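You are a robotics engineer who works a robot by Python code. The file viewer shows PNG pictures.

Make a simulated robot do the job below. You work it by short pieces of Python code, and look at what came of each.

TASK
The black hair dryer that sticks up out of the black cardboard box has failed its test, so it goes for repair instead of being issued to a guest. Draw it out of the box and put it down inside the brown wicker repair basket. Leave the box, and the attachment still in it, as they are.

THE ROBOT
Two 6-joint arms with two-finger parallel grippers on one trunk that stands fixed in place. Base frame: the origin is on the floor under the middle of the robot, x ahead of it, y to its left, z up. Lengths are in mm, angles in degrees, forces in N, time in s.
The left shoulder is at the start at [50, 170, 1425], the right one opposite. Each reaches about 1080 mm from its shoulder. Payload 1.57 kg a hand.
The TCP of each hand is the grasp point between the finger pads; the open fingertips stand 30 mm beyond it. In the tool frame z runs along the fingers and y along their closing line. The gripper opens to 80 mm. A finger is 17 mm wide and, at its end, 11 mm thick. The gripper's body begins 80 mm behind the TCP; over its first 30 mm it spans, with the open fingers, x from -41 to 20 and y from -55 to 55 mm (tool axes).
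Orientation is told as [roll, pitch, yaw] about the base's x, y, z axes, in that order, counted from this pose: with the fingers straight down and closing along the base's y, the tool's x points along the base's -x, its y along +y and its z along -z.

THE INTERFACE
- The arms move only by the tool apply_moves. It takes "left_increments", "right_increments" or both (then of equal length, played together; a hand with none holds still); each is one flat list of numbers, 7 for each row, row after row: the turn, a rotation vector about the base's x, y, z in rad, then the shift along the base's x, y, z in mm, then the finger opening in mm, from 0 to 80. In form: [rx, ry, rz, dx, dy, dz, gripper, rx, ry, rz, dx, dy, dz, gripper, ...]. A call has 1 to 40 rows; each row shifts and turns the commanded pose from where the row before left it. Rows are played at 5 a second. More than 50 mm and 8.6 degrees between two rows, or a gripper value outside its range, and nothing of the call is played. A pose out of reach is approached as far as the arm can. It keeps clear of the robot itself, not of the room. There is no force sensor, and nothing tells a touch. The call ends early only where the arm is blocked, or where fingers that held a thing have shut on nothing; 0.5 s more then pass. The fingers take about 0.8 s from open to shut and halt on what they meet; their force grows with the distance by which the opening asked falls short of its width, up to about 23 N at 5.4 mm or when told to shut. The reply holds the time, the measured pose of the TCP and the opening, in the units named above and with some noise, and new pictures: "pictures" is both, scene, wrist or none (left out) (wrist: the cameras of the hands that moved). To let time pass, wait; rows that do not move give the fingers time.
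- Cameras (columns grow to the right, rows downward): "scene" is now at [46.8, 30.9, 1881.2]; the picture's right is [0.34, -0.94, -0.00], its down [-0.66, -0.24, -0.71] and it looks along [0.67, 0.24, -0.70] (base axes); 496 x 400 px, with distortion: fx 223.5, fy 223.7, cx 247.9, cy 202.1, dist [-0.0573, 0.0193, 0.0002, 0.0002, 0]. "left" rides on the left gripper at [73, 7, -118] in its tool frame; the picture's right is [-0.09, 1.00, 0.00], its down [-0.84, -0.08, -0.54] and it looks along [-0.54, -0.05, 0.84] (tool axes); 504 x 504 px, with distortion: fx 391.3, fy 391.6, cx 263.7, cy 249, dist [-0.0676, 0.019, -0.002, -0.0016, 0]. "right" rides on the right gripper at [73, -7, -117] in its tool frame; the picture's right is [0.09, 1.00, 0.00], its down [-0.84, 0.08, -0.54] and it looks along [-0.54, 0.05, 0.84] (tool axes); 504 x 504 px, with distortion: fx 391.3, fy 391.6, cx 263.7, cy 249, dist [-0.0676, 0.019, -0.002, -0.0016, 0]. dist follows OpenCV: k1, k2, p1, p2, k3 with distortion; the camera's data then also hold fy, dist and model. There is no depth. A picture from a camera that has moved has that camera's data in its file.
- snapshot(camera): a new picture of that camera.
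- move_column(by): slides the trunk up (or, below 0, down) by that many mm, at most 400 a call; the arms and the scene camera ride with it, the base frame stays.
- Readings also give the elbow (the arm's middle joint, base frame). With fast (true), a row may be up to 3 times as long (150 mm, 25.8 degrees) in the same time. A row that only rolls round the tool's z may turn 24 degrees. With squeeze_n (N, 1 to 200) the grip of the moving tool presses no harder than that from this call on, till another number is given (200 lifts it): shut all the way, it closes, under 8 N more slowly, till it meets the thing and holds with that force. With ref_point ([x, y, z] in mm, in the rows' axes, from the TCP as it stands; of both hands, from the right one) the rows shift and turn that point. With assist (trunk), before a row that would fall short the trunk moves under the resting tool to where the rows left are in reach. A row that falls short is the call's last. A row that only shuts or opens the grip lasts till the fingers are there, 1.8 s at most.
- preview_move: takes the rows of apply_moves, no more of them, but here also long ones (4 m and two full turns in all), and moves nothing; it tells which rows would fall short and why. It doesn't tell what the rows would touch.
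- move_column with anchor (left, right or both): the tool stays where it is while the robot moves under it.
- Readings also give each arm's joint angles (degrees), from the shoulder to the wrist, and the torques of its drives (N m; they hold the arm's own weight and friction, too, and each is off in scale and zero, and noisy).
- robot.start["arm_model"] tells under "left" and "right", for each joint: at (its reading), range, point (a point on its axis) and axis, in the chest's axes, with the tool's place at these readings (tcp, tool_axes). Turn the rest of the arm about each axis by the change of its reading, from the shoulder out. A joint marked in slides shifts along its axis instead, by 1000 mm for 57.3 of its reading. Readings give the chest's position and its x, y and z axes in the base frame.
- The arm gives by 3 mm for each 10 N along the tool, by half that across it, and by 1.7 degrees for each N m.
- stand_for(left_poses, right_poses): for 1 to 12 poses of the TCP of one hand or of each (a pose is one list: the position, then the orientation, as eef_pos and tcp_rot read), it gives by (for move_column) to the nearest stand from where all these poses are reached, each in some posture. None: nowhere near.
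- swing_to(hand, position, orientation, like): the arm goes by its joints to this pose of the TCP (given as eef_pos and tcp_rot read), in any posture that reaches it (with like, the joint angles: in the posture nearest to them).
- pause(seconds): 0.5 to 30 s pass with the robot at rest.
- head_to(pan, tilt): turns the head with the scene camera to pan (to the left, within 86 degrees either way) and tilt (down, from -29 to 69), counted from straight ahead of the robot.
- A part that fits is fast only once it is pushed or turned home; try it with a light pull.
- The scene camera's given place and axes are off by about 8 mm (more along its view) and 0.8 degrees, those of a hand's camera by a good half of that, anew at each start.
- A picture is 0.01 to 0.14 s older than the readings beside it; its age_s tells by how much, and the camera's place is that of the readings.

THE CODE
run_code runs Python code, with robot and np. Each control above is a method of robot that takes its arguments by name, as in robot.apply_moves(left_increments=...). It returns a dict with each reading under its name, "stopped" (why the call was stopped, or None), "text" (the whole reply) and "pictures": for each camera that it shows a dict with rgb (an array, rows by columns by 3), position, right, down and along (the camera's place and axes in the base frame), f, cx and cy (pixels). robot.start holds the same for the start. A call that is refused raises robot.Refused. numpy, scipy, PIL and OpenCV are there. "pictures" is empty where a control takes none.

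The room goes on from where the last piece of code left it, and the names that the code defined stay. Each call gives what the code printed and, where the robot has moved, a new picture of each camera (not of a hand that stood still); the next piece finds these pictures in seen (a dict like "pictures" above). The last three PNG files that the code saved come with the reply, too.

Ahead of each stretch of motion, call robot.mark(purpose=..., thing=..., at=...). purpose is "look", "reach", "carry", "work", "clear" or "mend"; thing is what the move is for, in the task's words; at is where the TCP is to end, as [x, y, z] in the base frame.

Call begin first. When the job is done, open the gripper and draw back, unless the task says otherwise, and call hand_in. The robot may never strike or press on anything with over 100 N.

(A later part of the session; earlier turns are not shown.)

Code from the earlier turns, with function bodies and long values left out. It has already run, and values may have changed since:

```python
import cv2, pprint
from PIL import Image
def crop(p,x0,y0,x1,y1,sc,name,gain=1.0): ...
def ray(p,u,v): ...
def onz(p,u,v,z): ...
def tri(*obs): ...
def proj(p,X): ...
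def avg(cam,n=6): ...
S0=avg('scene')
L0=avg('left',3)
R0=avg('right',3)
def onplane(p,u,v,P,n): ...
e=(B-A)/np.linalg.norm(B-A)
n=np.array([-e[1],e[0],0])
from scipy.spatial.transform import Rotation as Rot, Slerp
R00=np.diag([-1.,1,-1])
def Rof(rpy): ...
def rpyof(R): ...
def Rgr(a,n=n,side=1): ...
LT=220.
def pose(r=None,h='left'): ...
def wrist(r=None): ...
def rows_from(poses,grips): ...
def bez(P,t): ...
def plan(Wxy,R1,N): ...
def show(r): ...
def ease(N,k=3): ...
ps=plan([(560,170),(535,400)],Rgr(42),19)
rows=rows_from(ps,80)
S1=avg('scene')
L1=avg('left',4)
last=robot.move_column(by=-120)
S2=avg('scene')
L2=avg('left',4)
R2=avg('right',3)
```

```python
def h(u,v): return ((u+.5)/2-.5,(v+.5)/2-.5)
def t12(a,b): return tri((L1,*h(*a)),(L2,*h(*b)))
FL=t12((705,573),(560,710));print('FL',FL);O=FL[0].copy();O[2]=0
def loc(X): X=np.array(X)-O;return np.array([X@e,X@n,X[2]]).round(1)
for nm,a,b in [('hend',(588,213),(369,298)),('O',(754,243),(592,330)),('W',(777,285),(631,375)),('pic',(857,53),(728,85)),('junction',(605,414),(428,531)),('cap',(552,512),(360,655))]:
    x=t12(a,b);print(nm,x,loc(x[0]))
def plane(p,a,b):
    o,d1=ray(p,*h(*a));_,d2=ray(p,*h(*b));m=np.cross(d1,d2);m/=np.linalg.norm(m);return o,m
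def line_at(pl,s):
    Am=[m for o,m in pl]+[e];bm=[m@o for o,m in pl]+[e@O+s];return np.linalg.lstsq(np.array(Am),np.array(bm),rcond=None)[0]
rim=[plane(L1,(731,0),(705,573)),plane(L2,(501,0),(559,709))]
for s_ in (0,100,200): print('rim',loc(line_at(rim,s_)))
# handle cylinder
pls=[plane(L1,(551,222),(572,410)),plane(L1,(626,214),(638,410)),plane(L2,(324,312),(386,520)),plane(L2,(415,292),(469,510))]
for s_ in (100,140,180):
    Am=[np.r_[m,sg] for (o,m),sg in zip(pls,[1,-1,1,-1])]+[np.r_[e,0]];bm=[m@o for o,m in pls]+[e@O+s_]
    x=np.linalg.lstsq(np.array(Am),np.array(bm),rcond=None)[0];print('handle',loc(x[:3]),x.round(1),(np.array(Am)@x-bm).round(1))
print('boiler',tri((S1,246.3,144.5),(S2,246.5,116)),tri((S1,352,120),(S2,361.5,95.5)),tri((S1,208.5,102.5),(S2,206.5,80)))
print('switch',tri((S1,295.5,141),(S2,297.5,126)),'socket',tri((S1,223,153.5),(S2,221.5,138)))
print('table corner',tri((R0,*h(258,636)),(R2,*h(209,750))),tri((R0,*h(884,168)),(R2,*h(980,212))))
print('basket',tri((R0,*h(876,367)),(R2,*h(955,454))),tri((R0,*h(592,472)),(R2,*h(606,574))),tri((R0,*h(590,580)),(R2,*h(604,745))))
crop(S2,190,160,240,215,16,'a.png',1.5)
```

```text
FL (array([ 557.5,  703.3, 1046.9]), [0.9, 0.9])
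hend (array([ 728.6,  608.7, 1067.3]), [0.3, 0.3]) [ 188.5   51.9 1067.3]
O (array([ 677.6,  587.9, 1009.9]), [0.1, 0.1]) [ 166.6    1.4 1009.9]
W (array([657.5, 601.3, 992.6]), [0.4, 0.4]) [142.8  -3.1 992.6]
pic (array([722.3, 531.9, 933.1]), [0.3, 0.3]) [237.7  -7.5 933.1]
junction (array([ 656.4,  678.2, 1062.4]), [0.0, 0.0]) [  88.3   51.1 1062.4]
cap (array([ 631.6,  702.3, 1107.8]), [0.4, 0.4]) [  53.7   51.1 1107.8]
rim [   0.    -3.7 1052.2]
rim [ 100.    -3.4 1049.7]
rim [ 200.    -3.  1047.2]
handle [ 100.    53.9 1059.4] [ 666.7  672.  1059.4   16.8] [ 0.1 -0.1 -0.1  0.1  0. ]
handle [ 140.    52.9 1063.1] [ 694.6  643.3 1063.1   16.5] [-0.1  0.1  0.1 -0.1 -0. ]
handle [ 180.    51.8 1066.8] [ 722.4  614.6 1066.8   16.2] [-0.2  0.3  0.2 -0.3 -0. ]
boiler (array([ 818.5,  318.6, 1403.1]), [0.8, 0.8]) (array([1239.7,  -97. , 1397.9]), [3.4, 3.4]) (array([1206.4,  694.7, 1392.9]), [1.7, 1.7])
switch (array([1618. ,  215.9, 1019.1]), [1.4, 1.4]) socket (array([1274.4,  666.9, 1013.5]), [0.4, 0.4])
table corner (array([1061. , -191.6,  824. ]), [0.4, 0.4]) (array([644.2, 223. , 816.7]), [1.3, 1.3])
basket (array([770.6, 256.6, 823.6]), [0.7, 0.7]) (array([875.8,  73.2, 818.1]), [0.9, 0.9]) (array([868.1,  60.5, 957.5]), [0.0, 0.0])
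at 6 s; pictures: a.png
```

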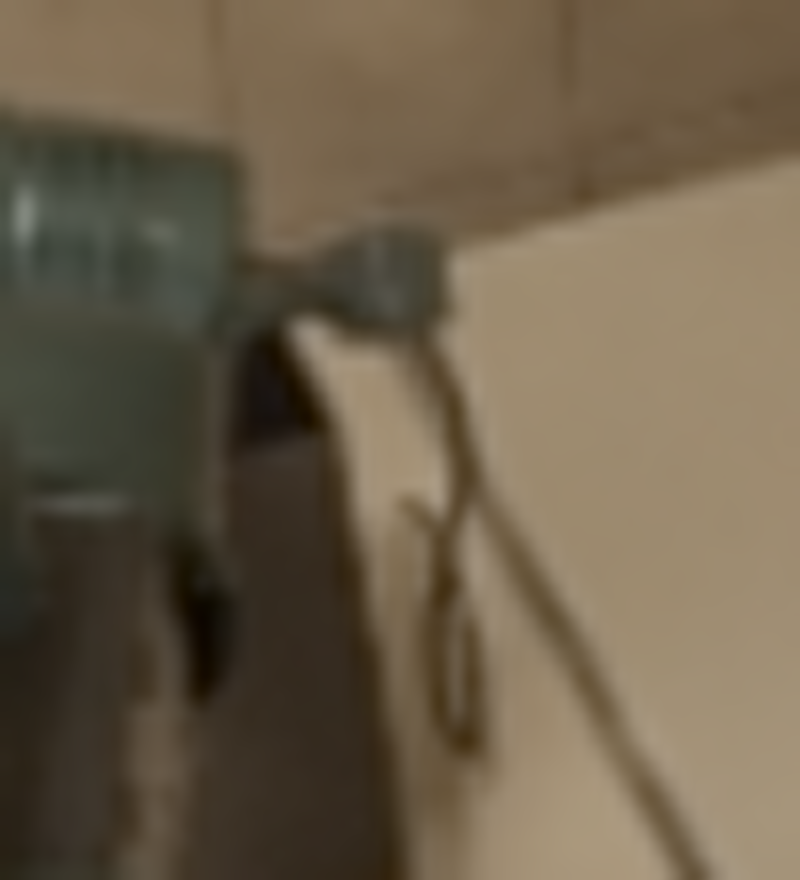

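```python
p,R=pose()
for uv in [(693,366),(740,368),(780,443),(808,447),(880,580),(955,706),(316,398),(272,402),(213,490),(192,494),(110,620),(30,750)]:
    X=onplane(L2,*h(*uv),p+8.5*R[:,0],R[:,0]);print(uv,((X-p)@R).round(1))
for uv in [(689,428),(331,461)]:
    X=onplane(L2,*h(*uv),p-8.5*R[:,0],R[:,0]);print('far',uv,((X-p)@R).round(1))
def g(u,v): return (190+(u+.5)/16-.5,160+(v+.5)/16-.5)
def g0(u,v): return (140+(u+.5)/10-.5,180+(v+.5)/10-.5)
for nm,a,b in [('loop end',(805,406),(462,750)),('knot',(797,280),(446,560)),('tail',(772,258),(408,500)),('FR top',(736,246),(333,430)),('FR bot',(776,487),(405,880))]:
    x=tri((S0,*g0(*a)),(S2,*g(*b)));print(nm,x,loc(x[0]))
```

```text
(693, 366) [ 8.5 33.5 29.3]
(740, 368) [ 8.5 42.3 26.6]
(780, 443) [ 8.5 41.8 -4. ]
(808, 447) [ 8.5 45.8 -6. ]
(880, 580) [  8.5  44.6 -40.2]
(955, 706) [  8.5  44.7 -61.1]
(316, 398) [  8.5 -43.2  29.3]
(272, 402) [  8.5 -52.5  29.2]
(213, 490) [  8.5 -53.3  -4.6]
(192, 494) [  8.5 -56.7  -5.4]
(110, 620) [  8.5 -56.6 -37.3]
(30, 750) [  8.5 -56.1 -59.3]
far (689, 428) [-8.5 34.  35. ]
far (331, 461) [ -8.5 -44.8  33.1]
loop end (array([840. , 502.8, 829.2]), [0.3, 0.3]) [342.2  53.9 829.2]
knot (array([981.1, 581. , 776.2]), [0.7, 0.7]) [388.5 208.5 776.2]
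tail (array([902.1, 548.8, 884.7]), [0.6, 0.6]) [354.5 130.2 884.7]
FR top (array([ 756.4,  482.3, 1055.6]), [0.5, 0.5]) [ 296.7  -19.1 1055.6]
FR bot (array([770.4, 489.9, 836.1]), [0.7, 0.7]) [301.4  -3.9 836.1]
at 6 s; pictures: none, as the robot has not moved
```

```python
Z=np.array([0,0,1.])
def W(s_,n_,z_): return O+e*s_+n*n_+Z*z_
def Rg(a): return Rot.from_rotvec(-n*np.radians(4)).as_matrix()@Rgr(a)
print(Rg(50)[:,0])
G=W(108,50.5,1057.5);wz=(G-LT*Rg(50)[:,2])[2]
pre=G-75*Rg(50)[:,2];wp=pre-LT*Rg(65)[:,2];print(G,wz,pre,wp,wrist())
ps=plan([wp[:2]],Rg(65),7);rows=rows_from(ps,48)
pv=robot.preview_move(left_increments=rows)['text'];print(pv)
assert 'fall short' not in pv
robot.mark(purpose='reach',thing='black hair dryer',at=[float(x) for x in pre])
last=robot.apply_moves(left_increments=rows);show(last)
last=robot.move_column(by=float(wz-wrist()[2]));show(last)
L3=avg('left',4);crop(L3,0,0,504,504,2,'a.png',1.9)
```

```text
[ 0.71368027 -0.69698961  0.06975647]
[ 670.04960915  663.97017062 1057.5       ] 1198.5687985026618 [ 627.50155653  625.21636076 1105.59163585] [ 483.55103554  487.1012939  1198.34116853] [ 535.49561135  397.84519839 1301.69086556]
rows 7 max step 28.4 4.7
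every row is in reach
{'stopped': None, 'clock': 8.2, 'left_eef_pos': [627.3, 624.5, 1207.3], 'left_tcp_rot': [-64.6, 4.0, 135.6], 'left_width': 47.8, 'left_joint angles': [36.2, 0.0, 3.1, 4.7, -15.3, -26.3, 111.4], 'left_joint torques': [0.45, 0.0, 0.27, 0.04, -0.05, 0.92, -0.02], 'right_eef_pos': [654.4, 5.1, 1081.9], 'chest position': [0.7, 1.9, 1303.9]}
{'stopped': None, 'clock': 10.0, 'left_eef_pos': [626.3, 623.7, 1107.9], 'left_tcp_rot': [-64.8, 4.2, 135.5], 'left_width': 47.8, 'left_joint angles': [36.2, 0.0, 3.1, 4.6, -15.2, -26.0, 111.5], 'left_joint torques': [-0.59, 0.0, 0.48, 0.43, -0.18, 0.85, 0.04], 'right_eef_pos': [654.7, 5.0, 979.4], 'chest position': [1.6, 0.5, 1200.6]}
at 10 s; pictures: scene, right, left, a.png
```

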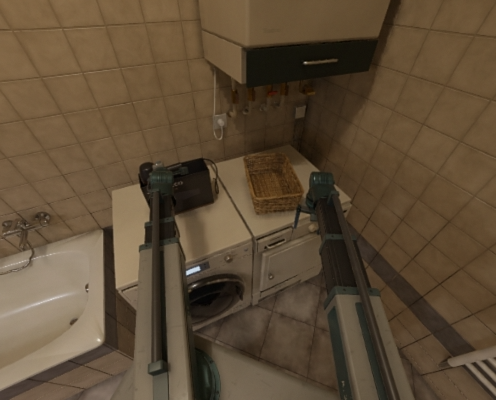

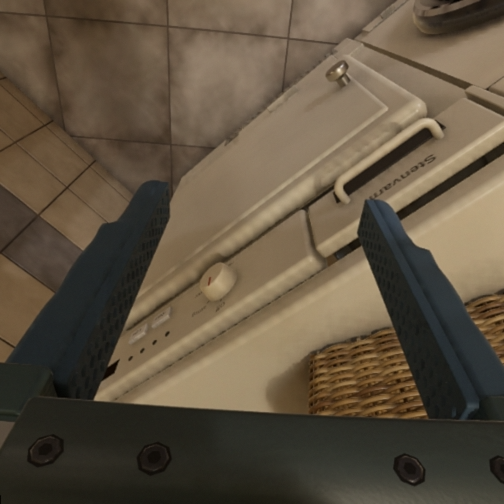

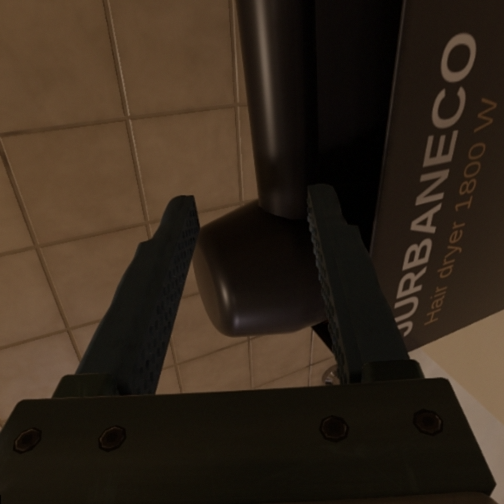

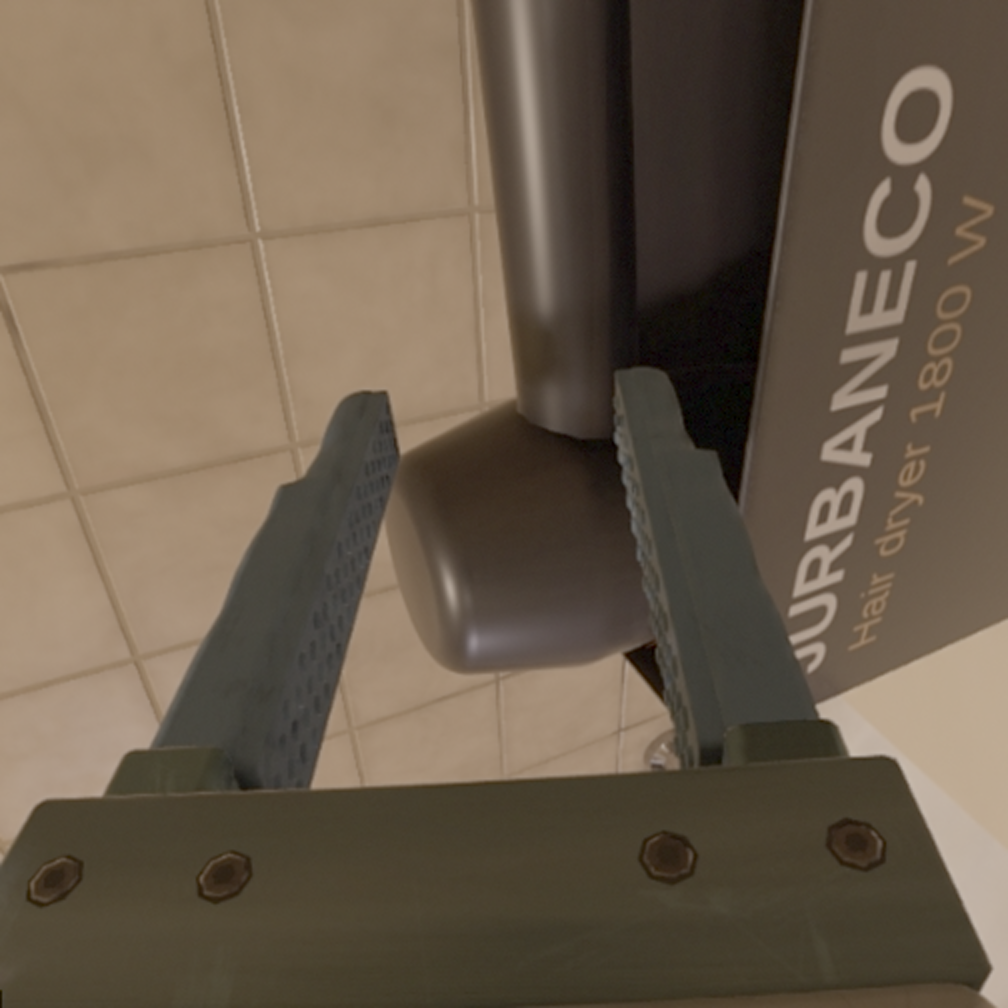

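```python
S3=avg('scene')
pls3=pls+[plane(L3,(471,0),(518,400)),plane(L3,(629,0),(638,340))]
for s_ in (108,160):
    Am=[np.r_[m,sg] for (o,m),sg in zip(pls3,[1,-1]*3)]+[np.r_[e,0]];bm=[m@o for o,m in pls3]+[e@O+s_]
    x=np.linalg.lstsq(np.array(Am),np.array(bm),rcond=None)[0];print('handle',loc(x[:3]),x.round(1),(np.array(Am)@x-bm).round(1))
print('rim',loc(line_at(rim+[plane(L3,(804,0),(740,505))],108)))
x=tri((L1,*h(754,243)),(L2,*h(592,330)),(L3,*h(930,66)));print(x,loc(x[0]))
for uv in [(520,412),(560,435),(600,439)]:
    print(loc(onplane(L3,*h(*uv),W(0,40,0),n)))
p,R=pose();print('G in tool',(G-p)@R)
crop(S3,130,120,310,240,6,'a.png',1.5)
```

```text
handle [ 108.    50.  1064.2] [ 669.7  663.6 1064.2   16.3] [-0.4 -0.3  1.1  1.5 -0.6 -1.3  0. ]
handle [ 160.    48.7 1068.9] [ 706.   626.3 1068.9   16. ] [-0.6 -0.2  1.4  1.1 -0.9 -0.9  0. ]
rim [ 108.    -5.3 1052.6]
(array([ 677.2,  585. , 1014.5]), [0.4, 1.0, 0.9]) [ 1.6830e+02 -1.0000e+00  1.0145e+03]
[  95.1   40.  1085.3]
[  86.4   40.  1074.6]
[  82.5   40.  1062.9]
G in tool [-0.72051176 20.39235649 75.22969894]
at 10 s; pictures: a.png
```

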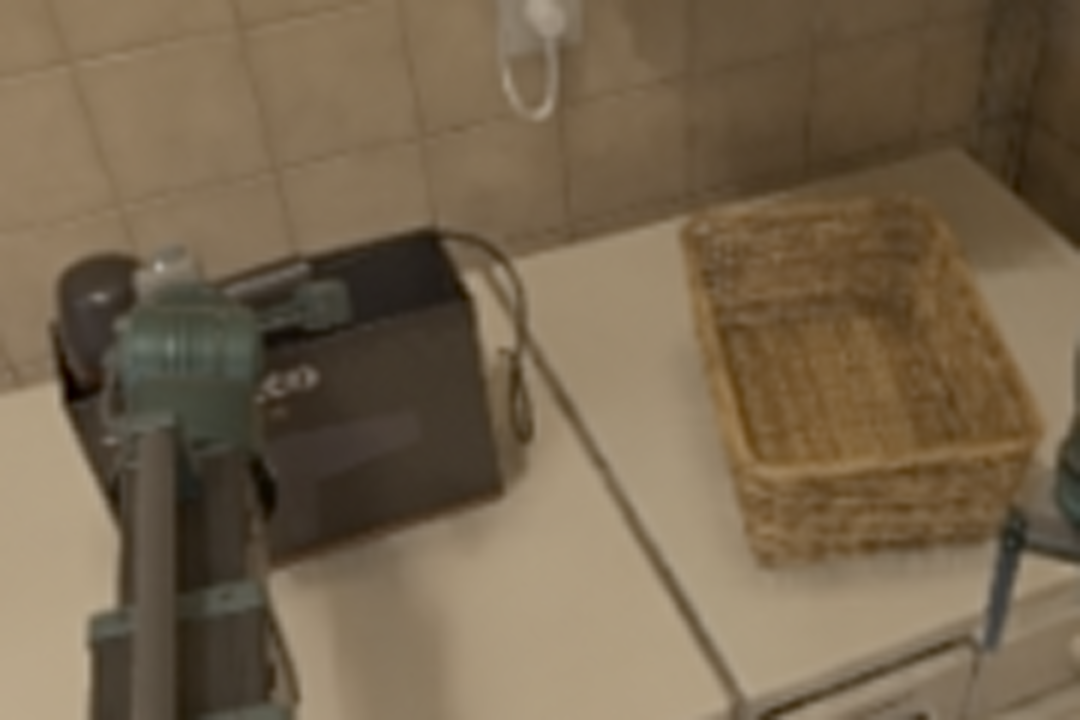

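```python
G=W(105,48,1060);wg=G-LT*Rg(50)[:,2];print(wg,wrist())
ps=plan([wg[:2]],Rg(50),6);rows=rows_from(ps,51)
robot.mark(purpose='reach',thing='black hair dryer',at=[float(x) for x in G])
last=robot.apply_moves(left_increments=rows);show(last)
L4=avg('left',3);crop(L4,0,0,504,504,2,'a.png',1.9)
```

```text
[ 541.34899015  550.59984562 1201.0687985 ] [ 481.88250219  486.52744089 1201.31988735]
rows 6 max step 19.0 3.7
{'stopped': None, 'clock': 11.5, 'left_eef_pos': [665.8, 662.8, 1058.2], 'left_tcp_rot': [-49.8, 3.9, 135.8], 'left_width': 51.2, 'left_joint angles': [37.7, 0.0, 5.5, 7.1, -5.6, -40.1, 102.5], 'left_joint torques': [0.4, 0.0, -0.28, -0.35, 0.01, 0.72, -0.04], 'right_eef_pos': [654.9, 5.1, 979.2], 'chest position': [1.9, 0.6, 1200.6]}
at 11 s; pictures: scene, left, a.png
```

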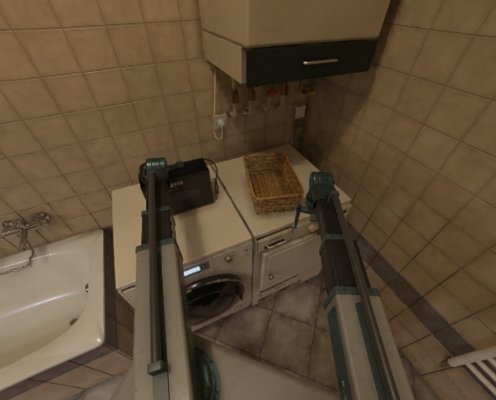

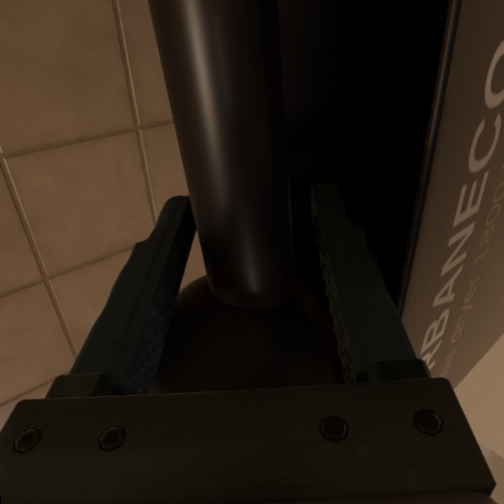

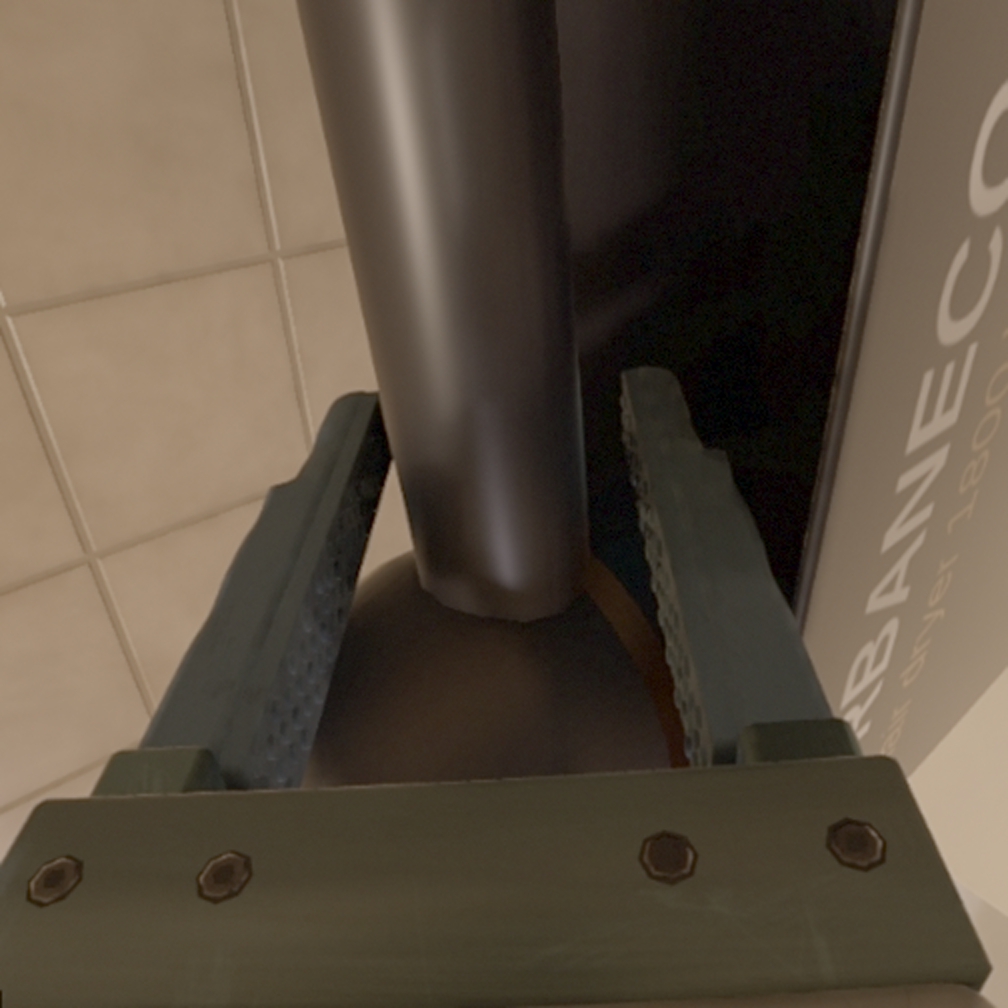

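```python
last=robot.apply_moves(left_increments=[0,0,0,0,0,0,0]);show(last)
L5=avg('left',3);S5=avg('scene')
p,R=pose()
robot.mark(purpose='work',thing='black hair dryer',at=[float(p[0]),float(p[1]),float(p[2]+40)])
last=robot.move_column(by=40);show(last)
L6=avg('left',3);S6=avg('scene')
crop(L5,0,0,504,504,1.5,'a.png',1.9);crop(L6,0,0,504,504,1.5,'b.png',1.9);crop(S6,130,120,310,240,6,'c.png',1.5)
```

```text
{'stopped': None, 'clock': 12.5, 'left_eef_pos': [665.5, 663.1, 1059.5], 'left_tcp_rot': [-50.1, 4.0, 135.7], 'left_width': 32.3, 'left_joint angles': [37.8, 0.0, 5.5, 7.0, -5.5, -40.0, 102.4], 'left_joint torques': [1.05, 0.0, -1.08, -1.05, -0.11, 0.29, -0.05], 'right_eef_pos': [654.8, 4.9, 979.3], 'chest position': [1.8, 0.5, 1200.6]}
{'stopped': None, 'clock': 13.6, 'left_eef_pos': [665.3, 663.4, 1097.8], 'left_tcp_rot': [-49.9, 4.1, 135.8], 'left_width': 32.3, 'left_joint angles': [37.8, 0.0, 5.5, 7.0, -5.4, -40.1, 102.5], 'left_joint torques': [-0.1, 0.0, -0.26, -0.41, -0.18, 1.6, -0.1], 'right_eef_pos': [655.2, 5.6, 1020.7], 'chest position': [1.4, 1.4, 1240.4]}
at 14 s; pictures: scene, right, left, a.png, b.png, c.png
```

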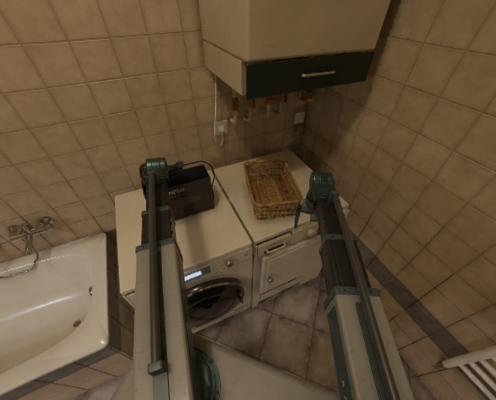

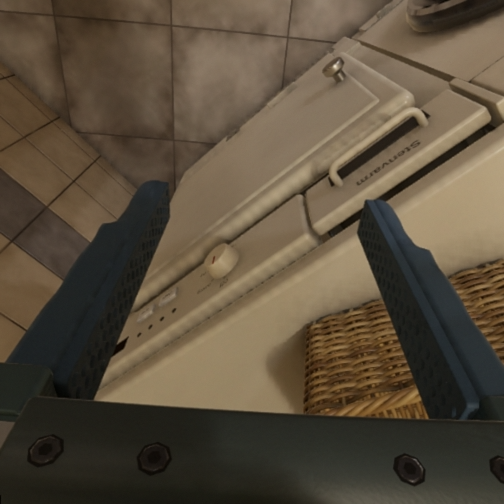

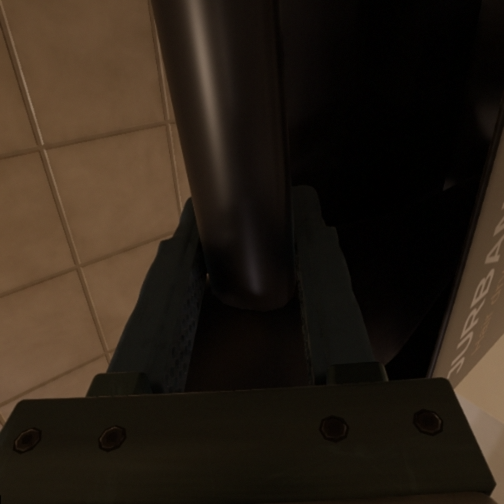

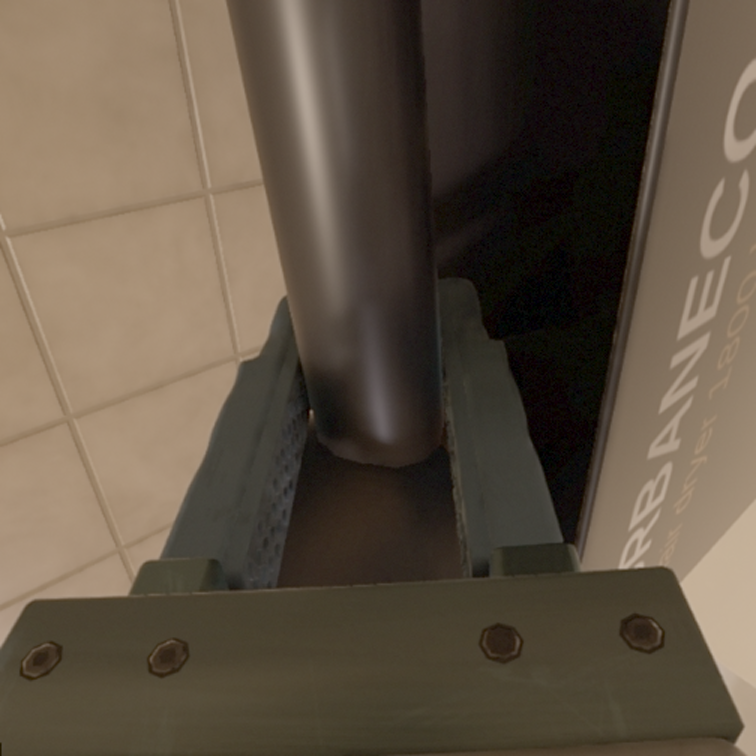

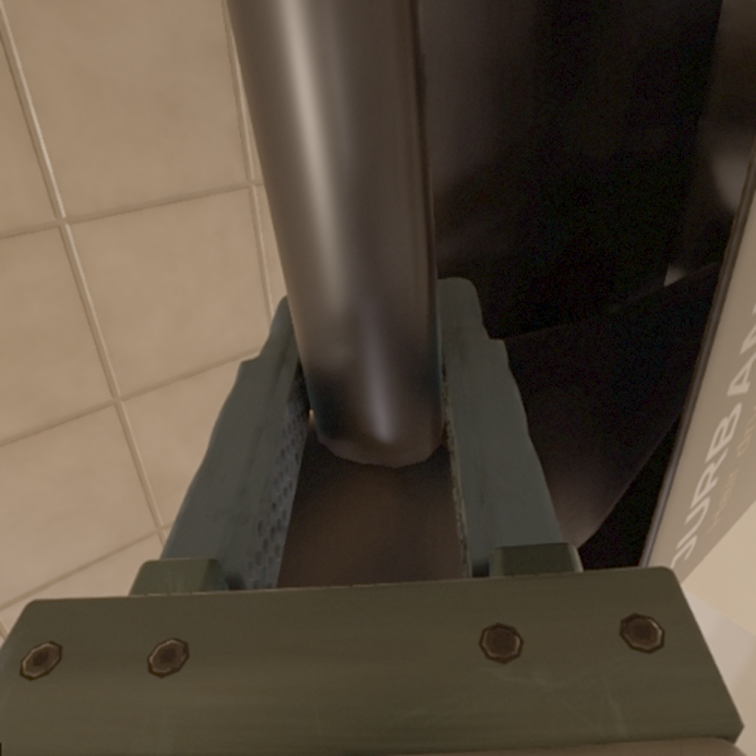

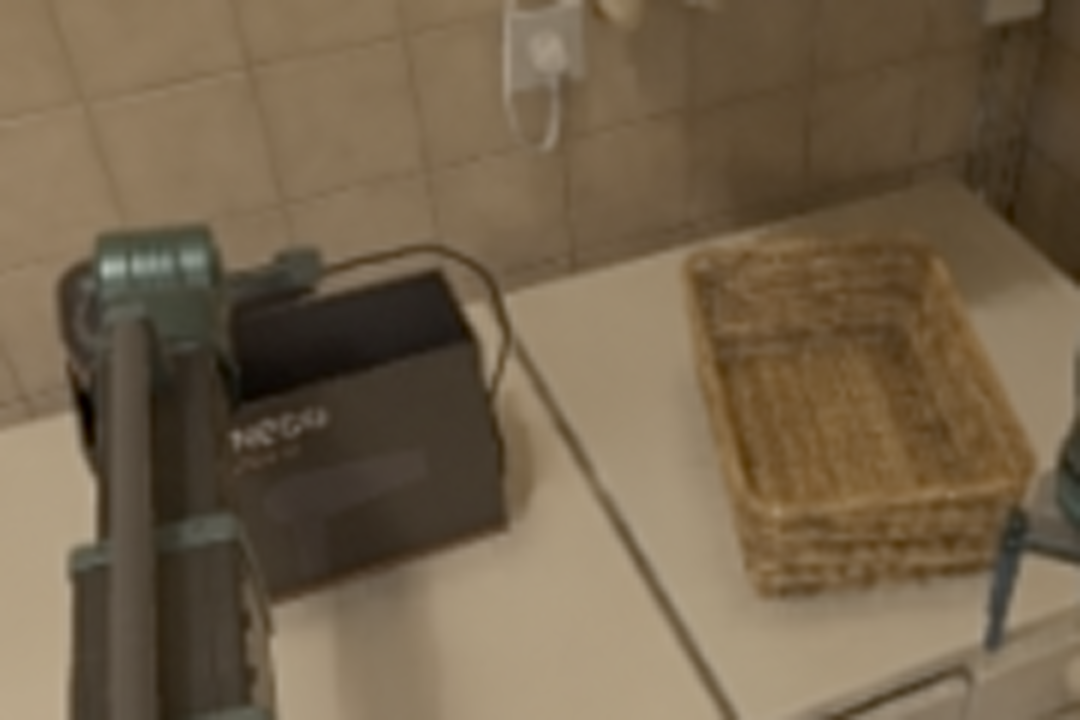

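```python
p,R=pose()
robot.mark(purpose='work',thing='black hair dryer',at=[float(p[0]),float(p[1]),float(p[2]+215)])
last=robot.move_column(by=215);show(last)
L7=avg('left',3);S7=avg('scene')
crop(L7,0,0,504,504,2,'b.png',1.9);crop(S7,130,130,310,260,6,'c.png',1.5)
```

```text
{'stopped': None, 'clock': 16.4, 'left_eef_pos': [665.4, 664.4, 1313.2], 'left_tcp_rot': [-50.1, 4.0, 135.8], 'left_width': 32.3, 'left_joint angles': [37.8, 0.0, 5.5, 7.0, -5.6, -40.1, 102.5], 'left_joint torques': [0.06, -0.01, -0.15, -0.18, -0.19, 1.57, -0.08], 'right_eef_pos': [653.5, 5.9, 1235.7], 'chest position': [2.8, 1.6, 1456.3]}
at 16 s; pictures: scene, right, left, b.png, c.png
```

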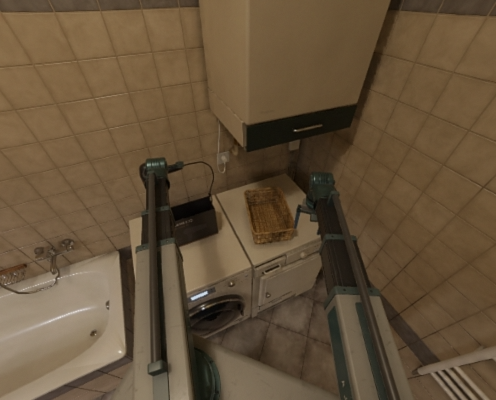

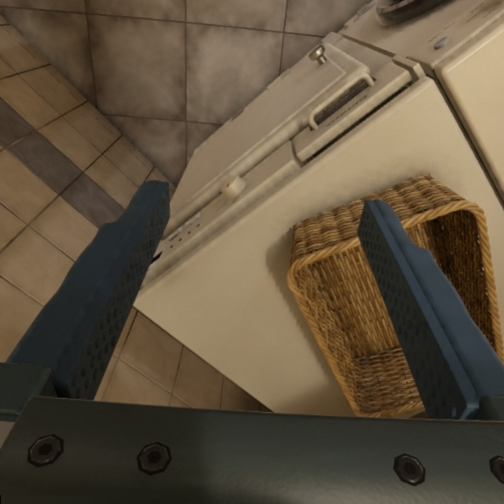

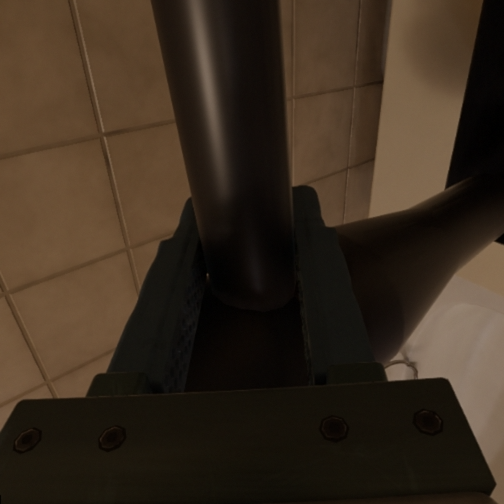

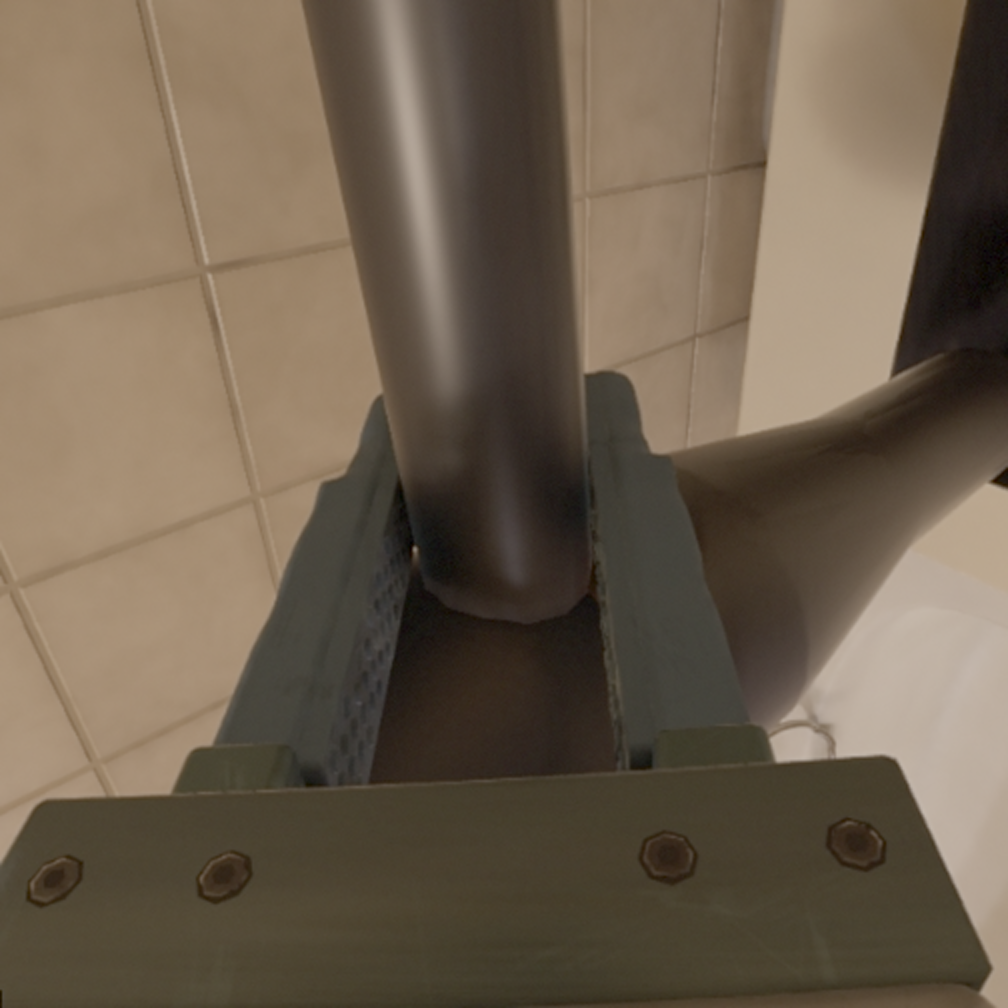

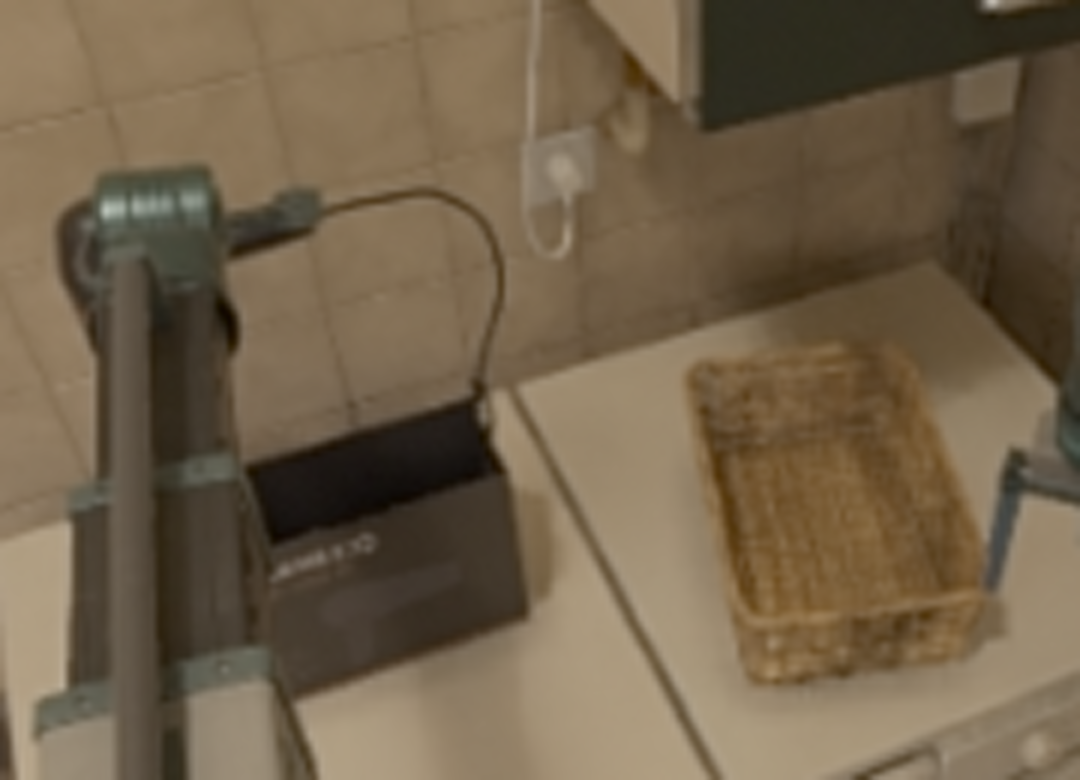

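```python
p7,R7=pose()
def g7(u,v): return (130+(u+.5)/6-.5,130+(v+.5)/6-.5)
for uv in [(325,211),(420,190),(470,208),(497,250),(497,305),(481,385),(490,440)]:
    print('cord',loc(onplane(S7,*g7(*uv),p7-8*n,n)))
for uv in [(680,452),(820,418),(890,378),(950,350),(1000,352),(800,700),(912,543),(1005,468)]:
    print('barrel',uv,loc(onplane(L7,*h(*uv),p7,n)))
for zz in (945,955):
    c=[onz(L0,*h(*uv),zz) for uv in [(303,345),(706,58),(962,580),(628,728)]]
    print(zz,np.round(c),[np.linalg.norm(c[i]-c[i-1]).round() for i in range(4)])
    c=[onz(S3,130+(u+.5)/6-.5,120+(v+.5)/6-.5,zz) for u,v in [(1045,440),(745,478),(683,215),(925,197)]]
    print(zz,np.round(c),[np.linalg.norm(c[i]-c[i-1]).round() for i in range(4)])
def ortho(p,z,x0=700,x1=1250,y0=-20,y1=530,sc=1.0):
    xs=np.arange(x1,x0,-1/sc);ys=np.arange(y1,y0,-1/sc);Y,X=np.meshgrid(ys,xs)
    uv=proj(p,np.c_[X.ravel(),Y.ravel(),np.full(X.size,z)]).reshape(*X.shape,2).astype(np.float32)
    im=cv2.remap(p['rgb'].astype(np.float32),uv[...,0],uv[...,1],cv2.INTER_CUBIC)
    im=(np.clip(im/255,0,1)**(1/1.4)*255).astype(np.uint8)
    for x in range(800,x1,100): cv2.line(im,(0,int((x1-x)*sc)),(im.shape[1],int((x1-x)*sc)),(0,120,255),1)
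    for y in range(0,y1,100): cv2.line(im,(int((y1-y)*sc),0),(int((y1-y)*sc),im.shape[0]),(0,120,255),1)
    return im
R7c=avg('right',3)
Image.fromarray(np.vstack([np.hstack([ortho(q,z) for q in (L0,S3,R7c)]) for z in (952,838)])).save('a.png')
```

```text
cord [ 203.4   39.6 1327.6]
cord [ 277.3   39.6 1324.3]
cord [ 314.1   39.6 1296.2]
cord [ 331.3   39.6 1249.3]
cord [ 324.9   39.6 1193.5]
cord [ 300.4   39.6 1111.3]
cord [ 300.5   39.6 1042.5]
barrel (680, 452) [  97.5   47.6 1272.5]
barrel (820, 418) [  87.6   47.6 1216.9]
barrel (890, 378) [  88.6   47.6 1181.2]
barrel (950, 350) [  87.2   47.6 1142.9]
barrel (1000, 352) [  75.1   47.6 1097.6]
barrel (800, 700) [ -23.9   47.6 1198.2]
barrel (912, 543) [  11.8   47.6 1135.4]
barrel (1005, 468) [  12.3   47.6 1053.2]
945 [[ 860.   51.  945.]
 [ 749.  253.  945.]
 [1051.  423.  945.]
 [1165.  209.  945.]] [np.float64(344.0), np.float64(231.0), np.float64(347.0), np.float64(242.0)]
945 [[ 874.   50.  945.]
 [ 752.  259.  945.]
 [1077.  434.  945.]
 [1189.  222.  945.]] [np.float64(359.0), np.float64(243.0), np.float64(369.0), np.float64(240.0)]
955 [[ 857.   54.  955.]
 [ 748.  251.  955.]
 [1042.  416.  955.]
 [1153.  208.  955.]] [np.float64(334.0), np.float64(225.0), np.float64(338.0), np.float64(236.0)]
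955 [[ 863.   49.  955.]
 [ 742.  256.  955.]
 [1063.  428.  955.]
 [1173.  219.  955.]] [np.float64(354.0), np.float64(239.0), np.float64(364.0), np.float64(236.0)]
at 16 s; pictures: a.png
```

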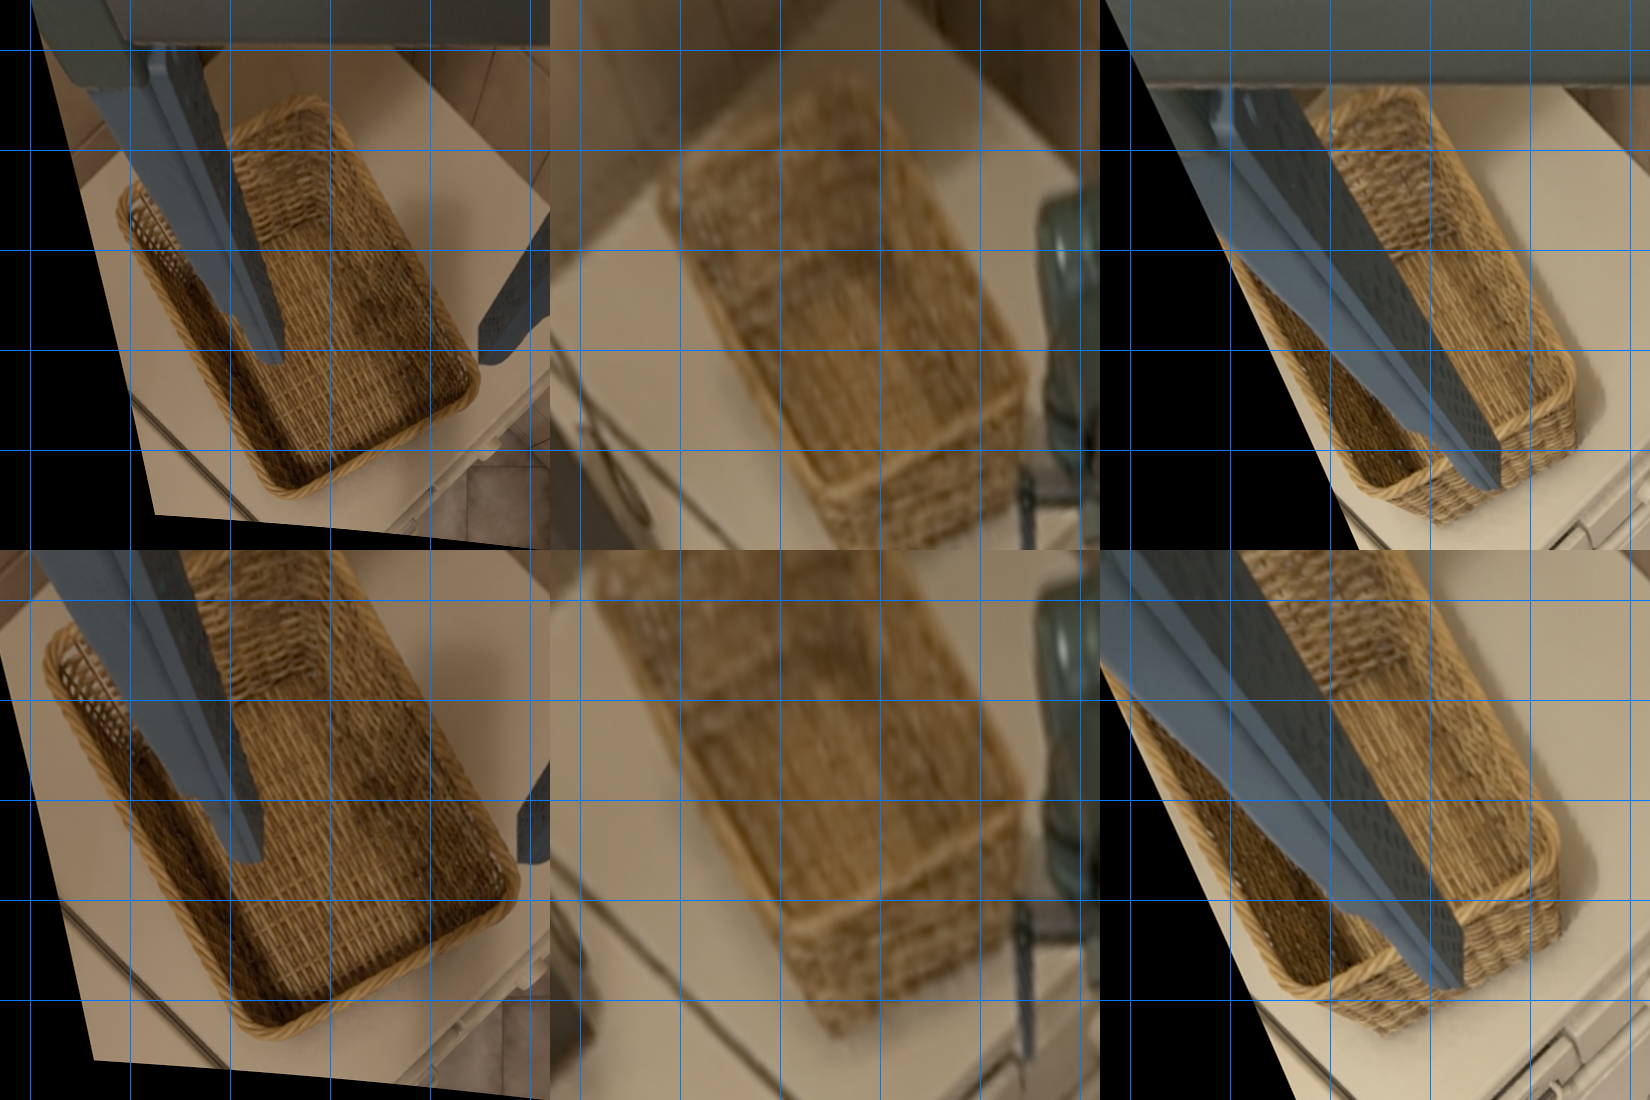

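```python
BC=np.array([957,236,0.]);az=np.radians(29.5);bu=np.array([np.cos(az),np.sin(az),0]);bv=np.array([-bu[1],bu[0],0])
def bl(X): X=np.array(X)-BC;return np.stack([X@bu,X@bv,X[...,2]],-1).round(0)
def BW(u,v,z): return BC+u*bu+v*bv+z*Z
Nt=np.array([0,np.sin(np.radians(50)),np.cos(np.radians(50))]);Ht=np.array([1.,0,0])
body=[(-54*Ht+k*Nt,r) for k,r in [(-22,30),(15,39),(50,37),(100,30),(150,27),(205,24)]]+[(k*Ht,17) for k in (0,35,70)]
cord=[(a*Ht+b*Nt,5) for a,b in [(130,0),(172,0),(210,30),(222,80),(212,135),(182,215),(177,285)]]
def Rplace(slope,roll,phi=0):
    u=Rot.from_rotvec(Z*np.radians(phi)).apply(bu);v=np.cross(Z,u)
    N=u*np.cos(np.radians(slope))-Z*np.sin(np.radians(slope));H=Rot.from_rotvec(N*np.radians(roll)).apply(v)
    return np.stack([H,N,np.cross(H,N)],1)@np.stack([Ht,Nt,np.cross(Ht,Nt)],1).T
def dbox(X,lo,hi): return np.linalg.norm(np.maximum(np.maximum(np.array(lo)-X,X-np.array(hi)),0))
def clear(p,R,pts):
    o=[]
    for q,r in pts:
        X=p+R@q;d=X-np.array([810,315,0]);Xb=np.array([(d[0]-d[1])*.707,(d[0]+d[1])*.707,X[2]])
        o.append([dbox(loc(X),[0,-8,800],[303,100,1052])-r,dbox(Xb,[0,0,1395],[600,600,2400])-r,dbox(bl(X),[-175,-118,800],[175,118,958])-r])
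    return np.min(o,0).round()
def swing(z):
    ax=np.cross(-Z,z);s_=np.linalg.norm(ax);return ax/s_*np.arctan2(s_,-z[2])
def twist(R):
    M=Rot.from_rotvec(-swing(R[:,2])).as_matrix()@R@R00.T;return np.arctan2(M[1,0],M[0,0])
p,R=pose();w=wrist();R1=Rplace(12,0)
s0,s1,t0,t1=swing(R[:,2]),swing(R1[:,2]),twist(R),twist(R1);print(np.degrees([t0,t1]))
N=36;ps=[]
tw=np.r_[np.zeros(6),ease(N-6,5)]
for t,k in zip(ease(N,4),tw):
    Rk=Rot.from_rotvec(bez([s0,s0*1.1,s0*0,s1*0.2,s1],t)).as_matrix()@Rot.from_rotvec(Z*(t0+(t1-t0)*k)).as_matrix()@R00
    wk=bez([w,[540,370,w[2]],[430,200,w[2]],[610,70,w[2]]],t);ps.append((wk+LT*Rk[:,2],Rk))
for q,Rk in ps[::2]: print(q.round(),clear(q,Rk,body),clear(q,Rk,cord),(q+Rk@cord[-1][0]).round(),(q+Rk@cord[3][0]).round())
rows=rows_from(ps,0)
pr,Rr=pose(h='right');Rr1=Rot.from_rotvec(Z*np.radians(25)).as_matrix()@Rr
sl=Slerp([0,1],Rot.from_matrix([Rr,Rr1]))
psr=[(pr+t*np.array([0,-190,0]),sl(t).as_matrix()) for t in np.r_[ease(16,4),np.ones(N-16)]]
psr=[(a,Rr) for a,b in psr]
rowsr=rows_from(psr,80)
print(robot.preview_move(left_increments=rows,right_increments=rowsr)['text'])
```

```text
[137.67007568 -60.5       ]
[ 665.  664. 1313.] [ 29. 273. 437.] [ -5. 164. 221.] [ 807.  528. 1041.] [ 828.  506. 1249.]
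[ 666.  653. 1314.] [ 30. 264. 427.] [  1. 156. 212.] [ 808.  517. 1042.] [ 829.  495. 1250.]
[ 663.  623. 1312.] [ 28. 247. 403.] [ 20. 143. 188.] [ 803.  485. 1040.] [ 825.  465. 1248.]
[ 655.  586. 1305.] [ 24. 230. 373.] [ 43. 134. 157.] [ 786.  441. 1033.] [ 815.  426. 1240.]
[ 643.  547. 1295.] [ 51. 218. 353.] [ 90. 143. 132.] [ 741.  394. 1013.] [ 788.  378. 1217.]
[ 627.  507. 1283.] [ 91. 213. 352.] [154. 159. 130.] [664. 354. 986.] [ 735.  323. 1181.]
[ 611.  465. 1271.] [127. 223. 333.] [237. 210. 177.] [564. 331. 967.] [ 658.  271. 1145.]
[ 594.  422. 1261.] [154. 247. 317.] [295. 264. 228.] [473. 320. 965.] [ 576.  231. 1125.]
[ 578.  381. 1253.] [172. 230. 316.] [344. 315. 295.] [399. 324. 975.] [ 497.  205. 1118.]
[ 565.  340. 1247.] [180. 217. 325.] [390. 361. 339.] [348. 339. 992.] [ 429.  195. 1120.]
[ 556.  302. 1243.] [181. 212. 305.] [393. 397. 368.] [ 324.  364. 1009.] [ 377.  200. 1128.]
[ 553.  267. 1241.] [177. 215. 285.] [368. 420. 390.] [ 330.  394. 1025.] [ 347.  217. 1137.]
[ 556.  235. 1240.] [171. 221. 258.] [323. 429. 401.] [ 364.  423. 1039.] [ 340.  243. 1145.]
[ 566.  206. 1240.] [165. 222. 223.] [263. 422. 379.] [ 425.  447. 1054.] [ 358.  274. 1153.]
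[ 584.  181. 1242.] [171. 217. 193.] [195. 398. 331.] [ 510.  461. 1073.] [ 400.  306. 1163.]
[ 611.  159. 1245.] [209. 201. 189.] [131. 359. 283.] [ 611.  463. 1102.] [ 465.  333. 1178.]
[ 645.  141. 1250.] [271. 186. 207.] [101. 280. 252.] [ 725.  448. 1141.] [ 549.  351. 1202.]
[ 682.  126. 1256.] [328. 167. 226.] [145. 213. 246.] [ 816.  425. 1181.] [ 624.  354. 1229.]
[ 700.  121. 1260.] [354. 158. 235.] [182. 185. 251.] [ 855.  412. 1200.] [ 659.  353. 1243.]
rows 36 max step 23.5 8.0
rows 36 max step 14.6 0.0
every row is in reach
at 16 s; pictures: scene
```

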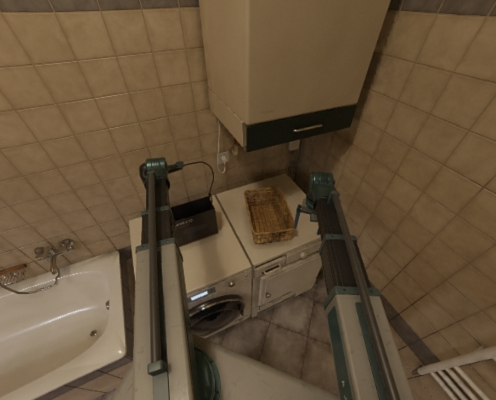

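```python
ps=[]
for t,k in zip(ease(N,4),tw):
    Rk=Rot.from_rotvec(bez([s0,s0*1.3,s0*0,s1*0.2,s1],t)).as_matrix()@Rot.from_rotvec(Z*(t0+(t1-t0)*k)).as_matrix()@R00
    wk=bez([w,[540,360,w[2]],[430,200,w[2]],[610,70,w[2]]],t);ps.append((wk+LT*Rk[:,2],Rk))
print(np.min([clear(q,Rk,body) for q,Rk in ps],0),np.min([clear(q,Rk,cord) for q,Rk in ps[4:]],0))
rows=rows_from(ps,0)
pv=robot.preview_move(left_increments=rows,right_increments=rowsr)['text'];assert 'fall short' not in pv,pv
robot.mark(purpose='carry',thing='black hair dryer',at=[float(x) for x in ps[-1][0]])
last=robot.apply_moves(left_increments=rows,right_increments=rowsr);show(last)
L8=avg('left',3);S8=avg('scene');R8=avg('right',2)
crop(L8,0,0,504,504,2,'b.png',1.7);crop(S8,170,130,350,260,6,'c.png',1.5)
```

```text
[ 29. 158. 188.] [ 22. 124. 132.]
rows 36 max step 23.8 8.1
{'stopped': None, 'clock': 23.8, 'left_eef_pos': [634.6, 144.7, 1250.3], 'left_tcp_rot': [20.0, -6.5, -42.6], 'left_width': 32.3, 'left_joint angles': [-7.2, 0.0, 2.8, 4.1, -13.1, -73.4, -32.3], 'left_joint torques': [0.07, 0.0, 0.18, 0.13, -0.48, 0.84, 0.01], 'right_eef_pos': [654.6, -186.2, 1235.0], 'chest position': [1.6, -0.9, 1455.6]}
at 26 s; pictures: scene, right, left, b.png, c.png
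```

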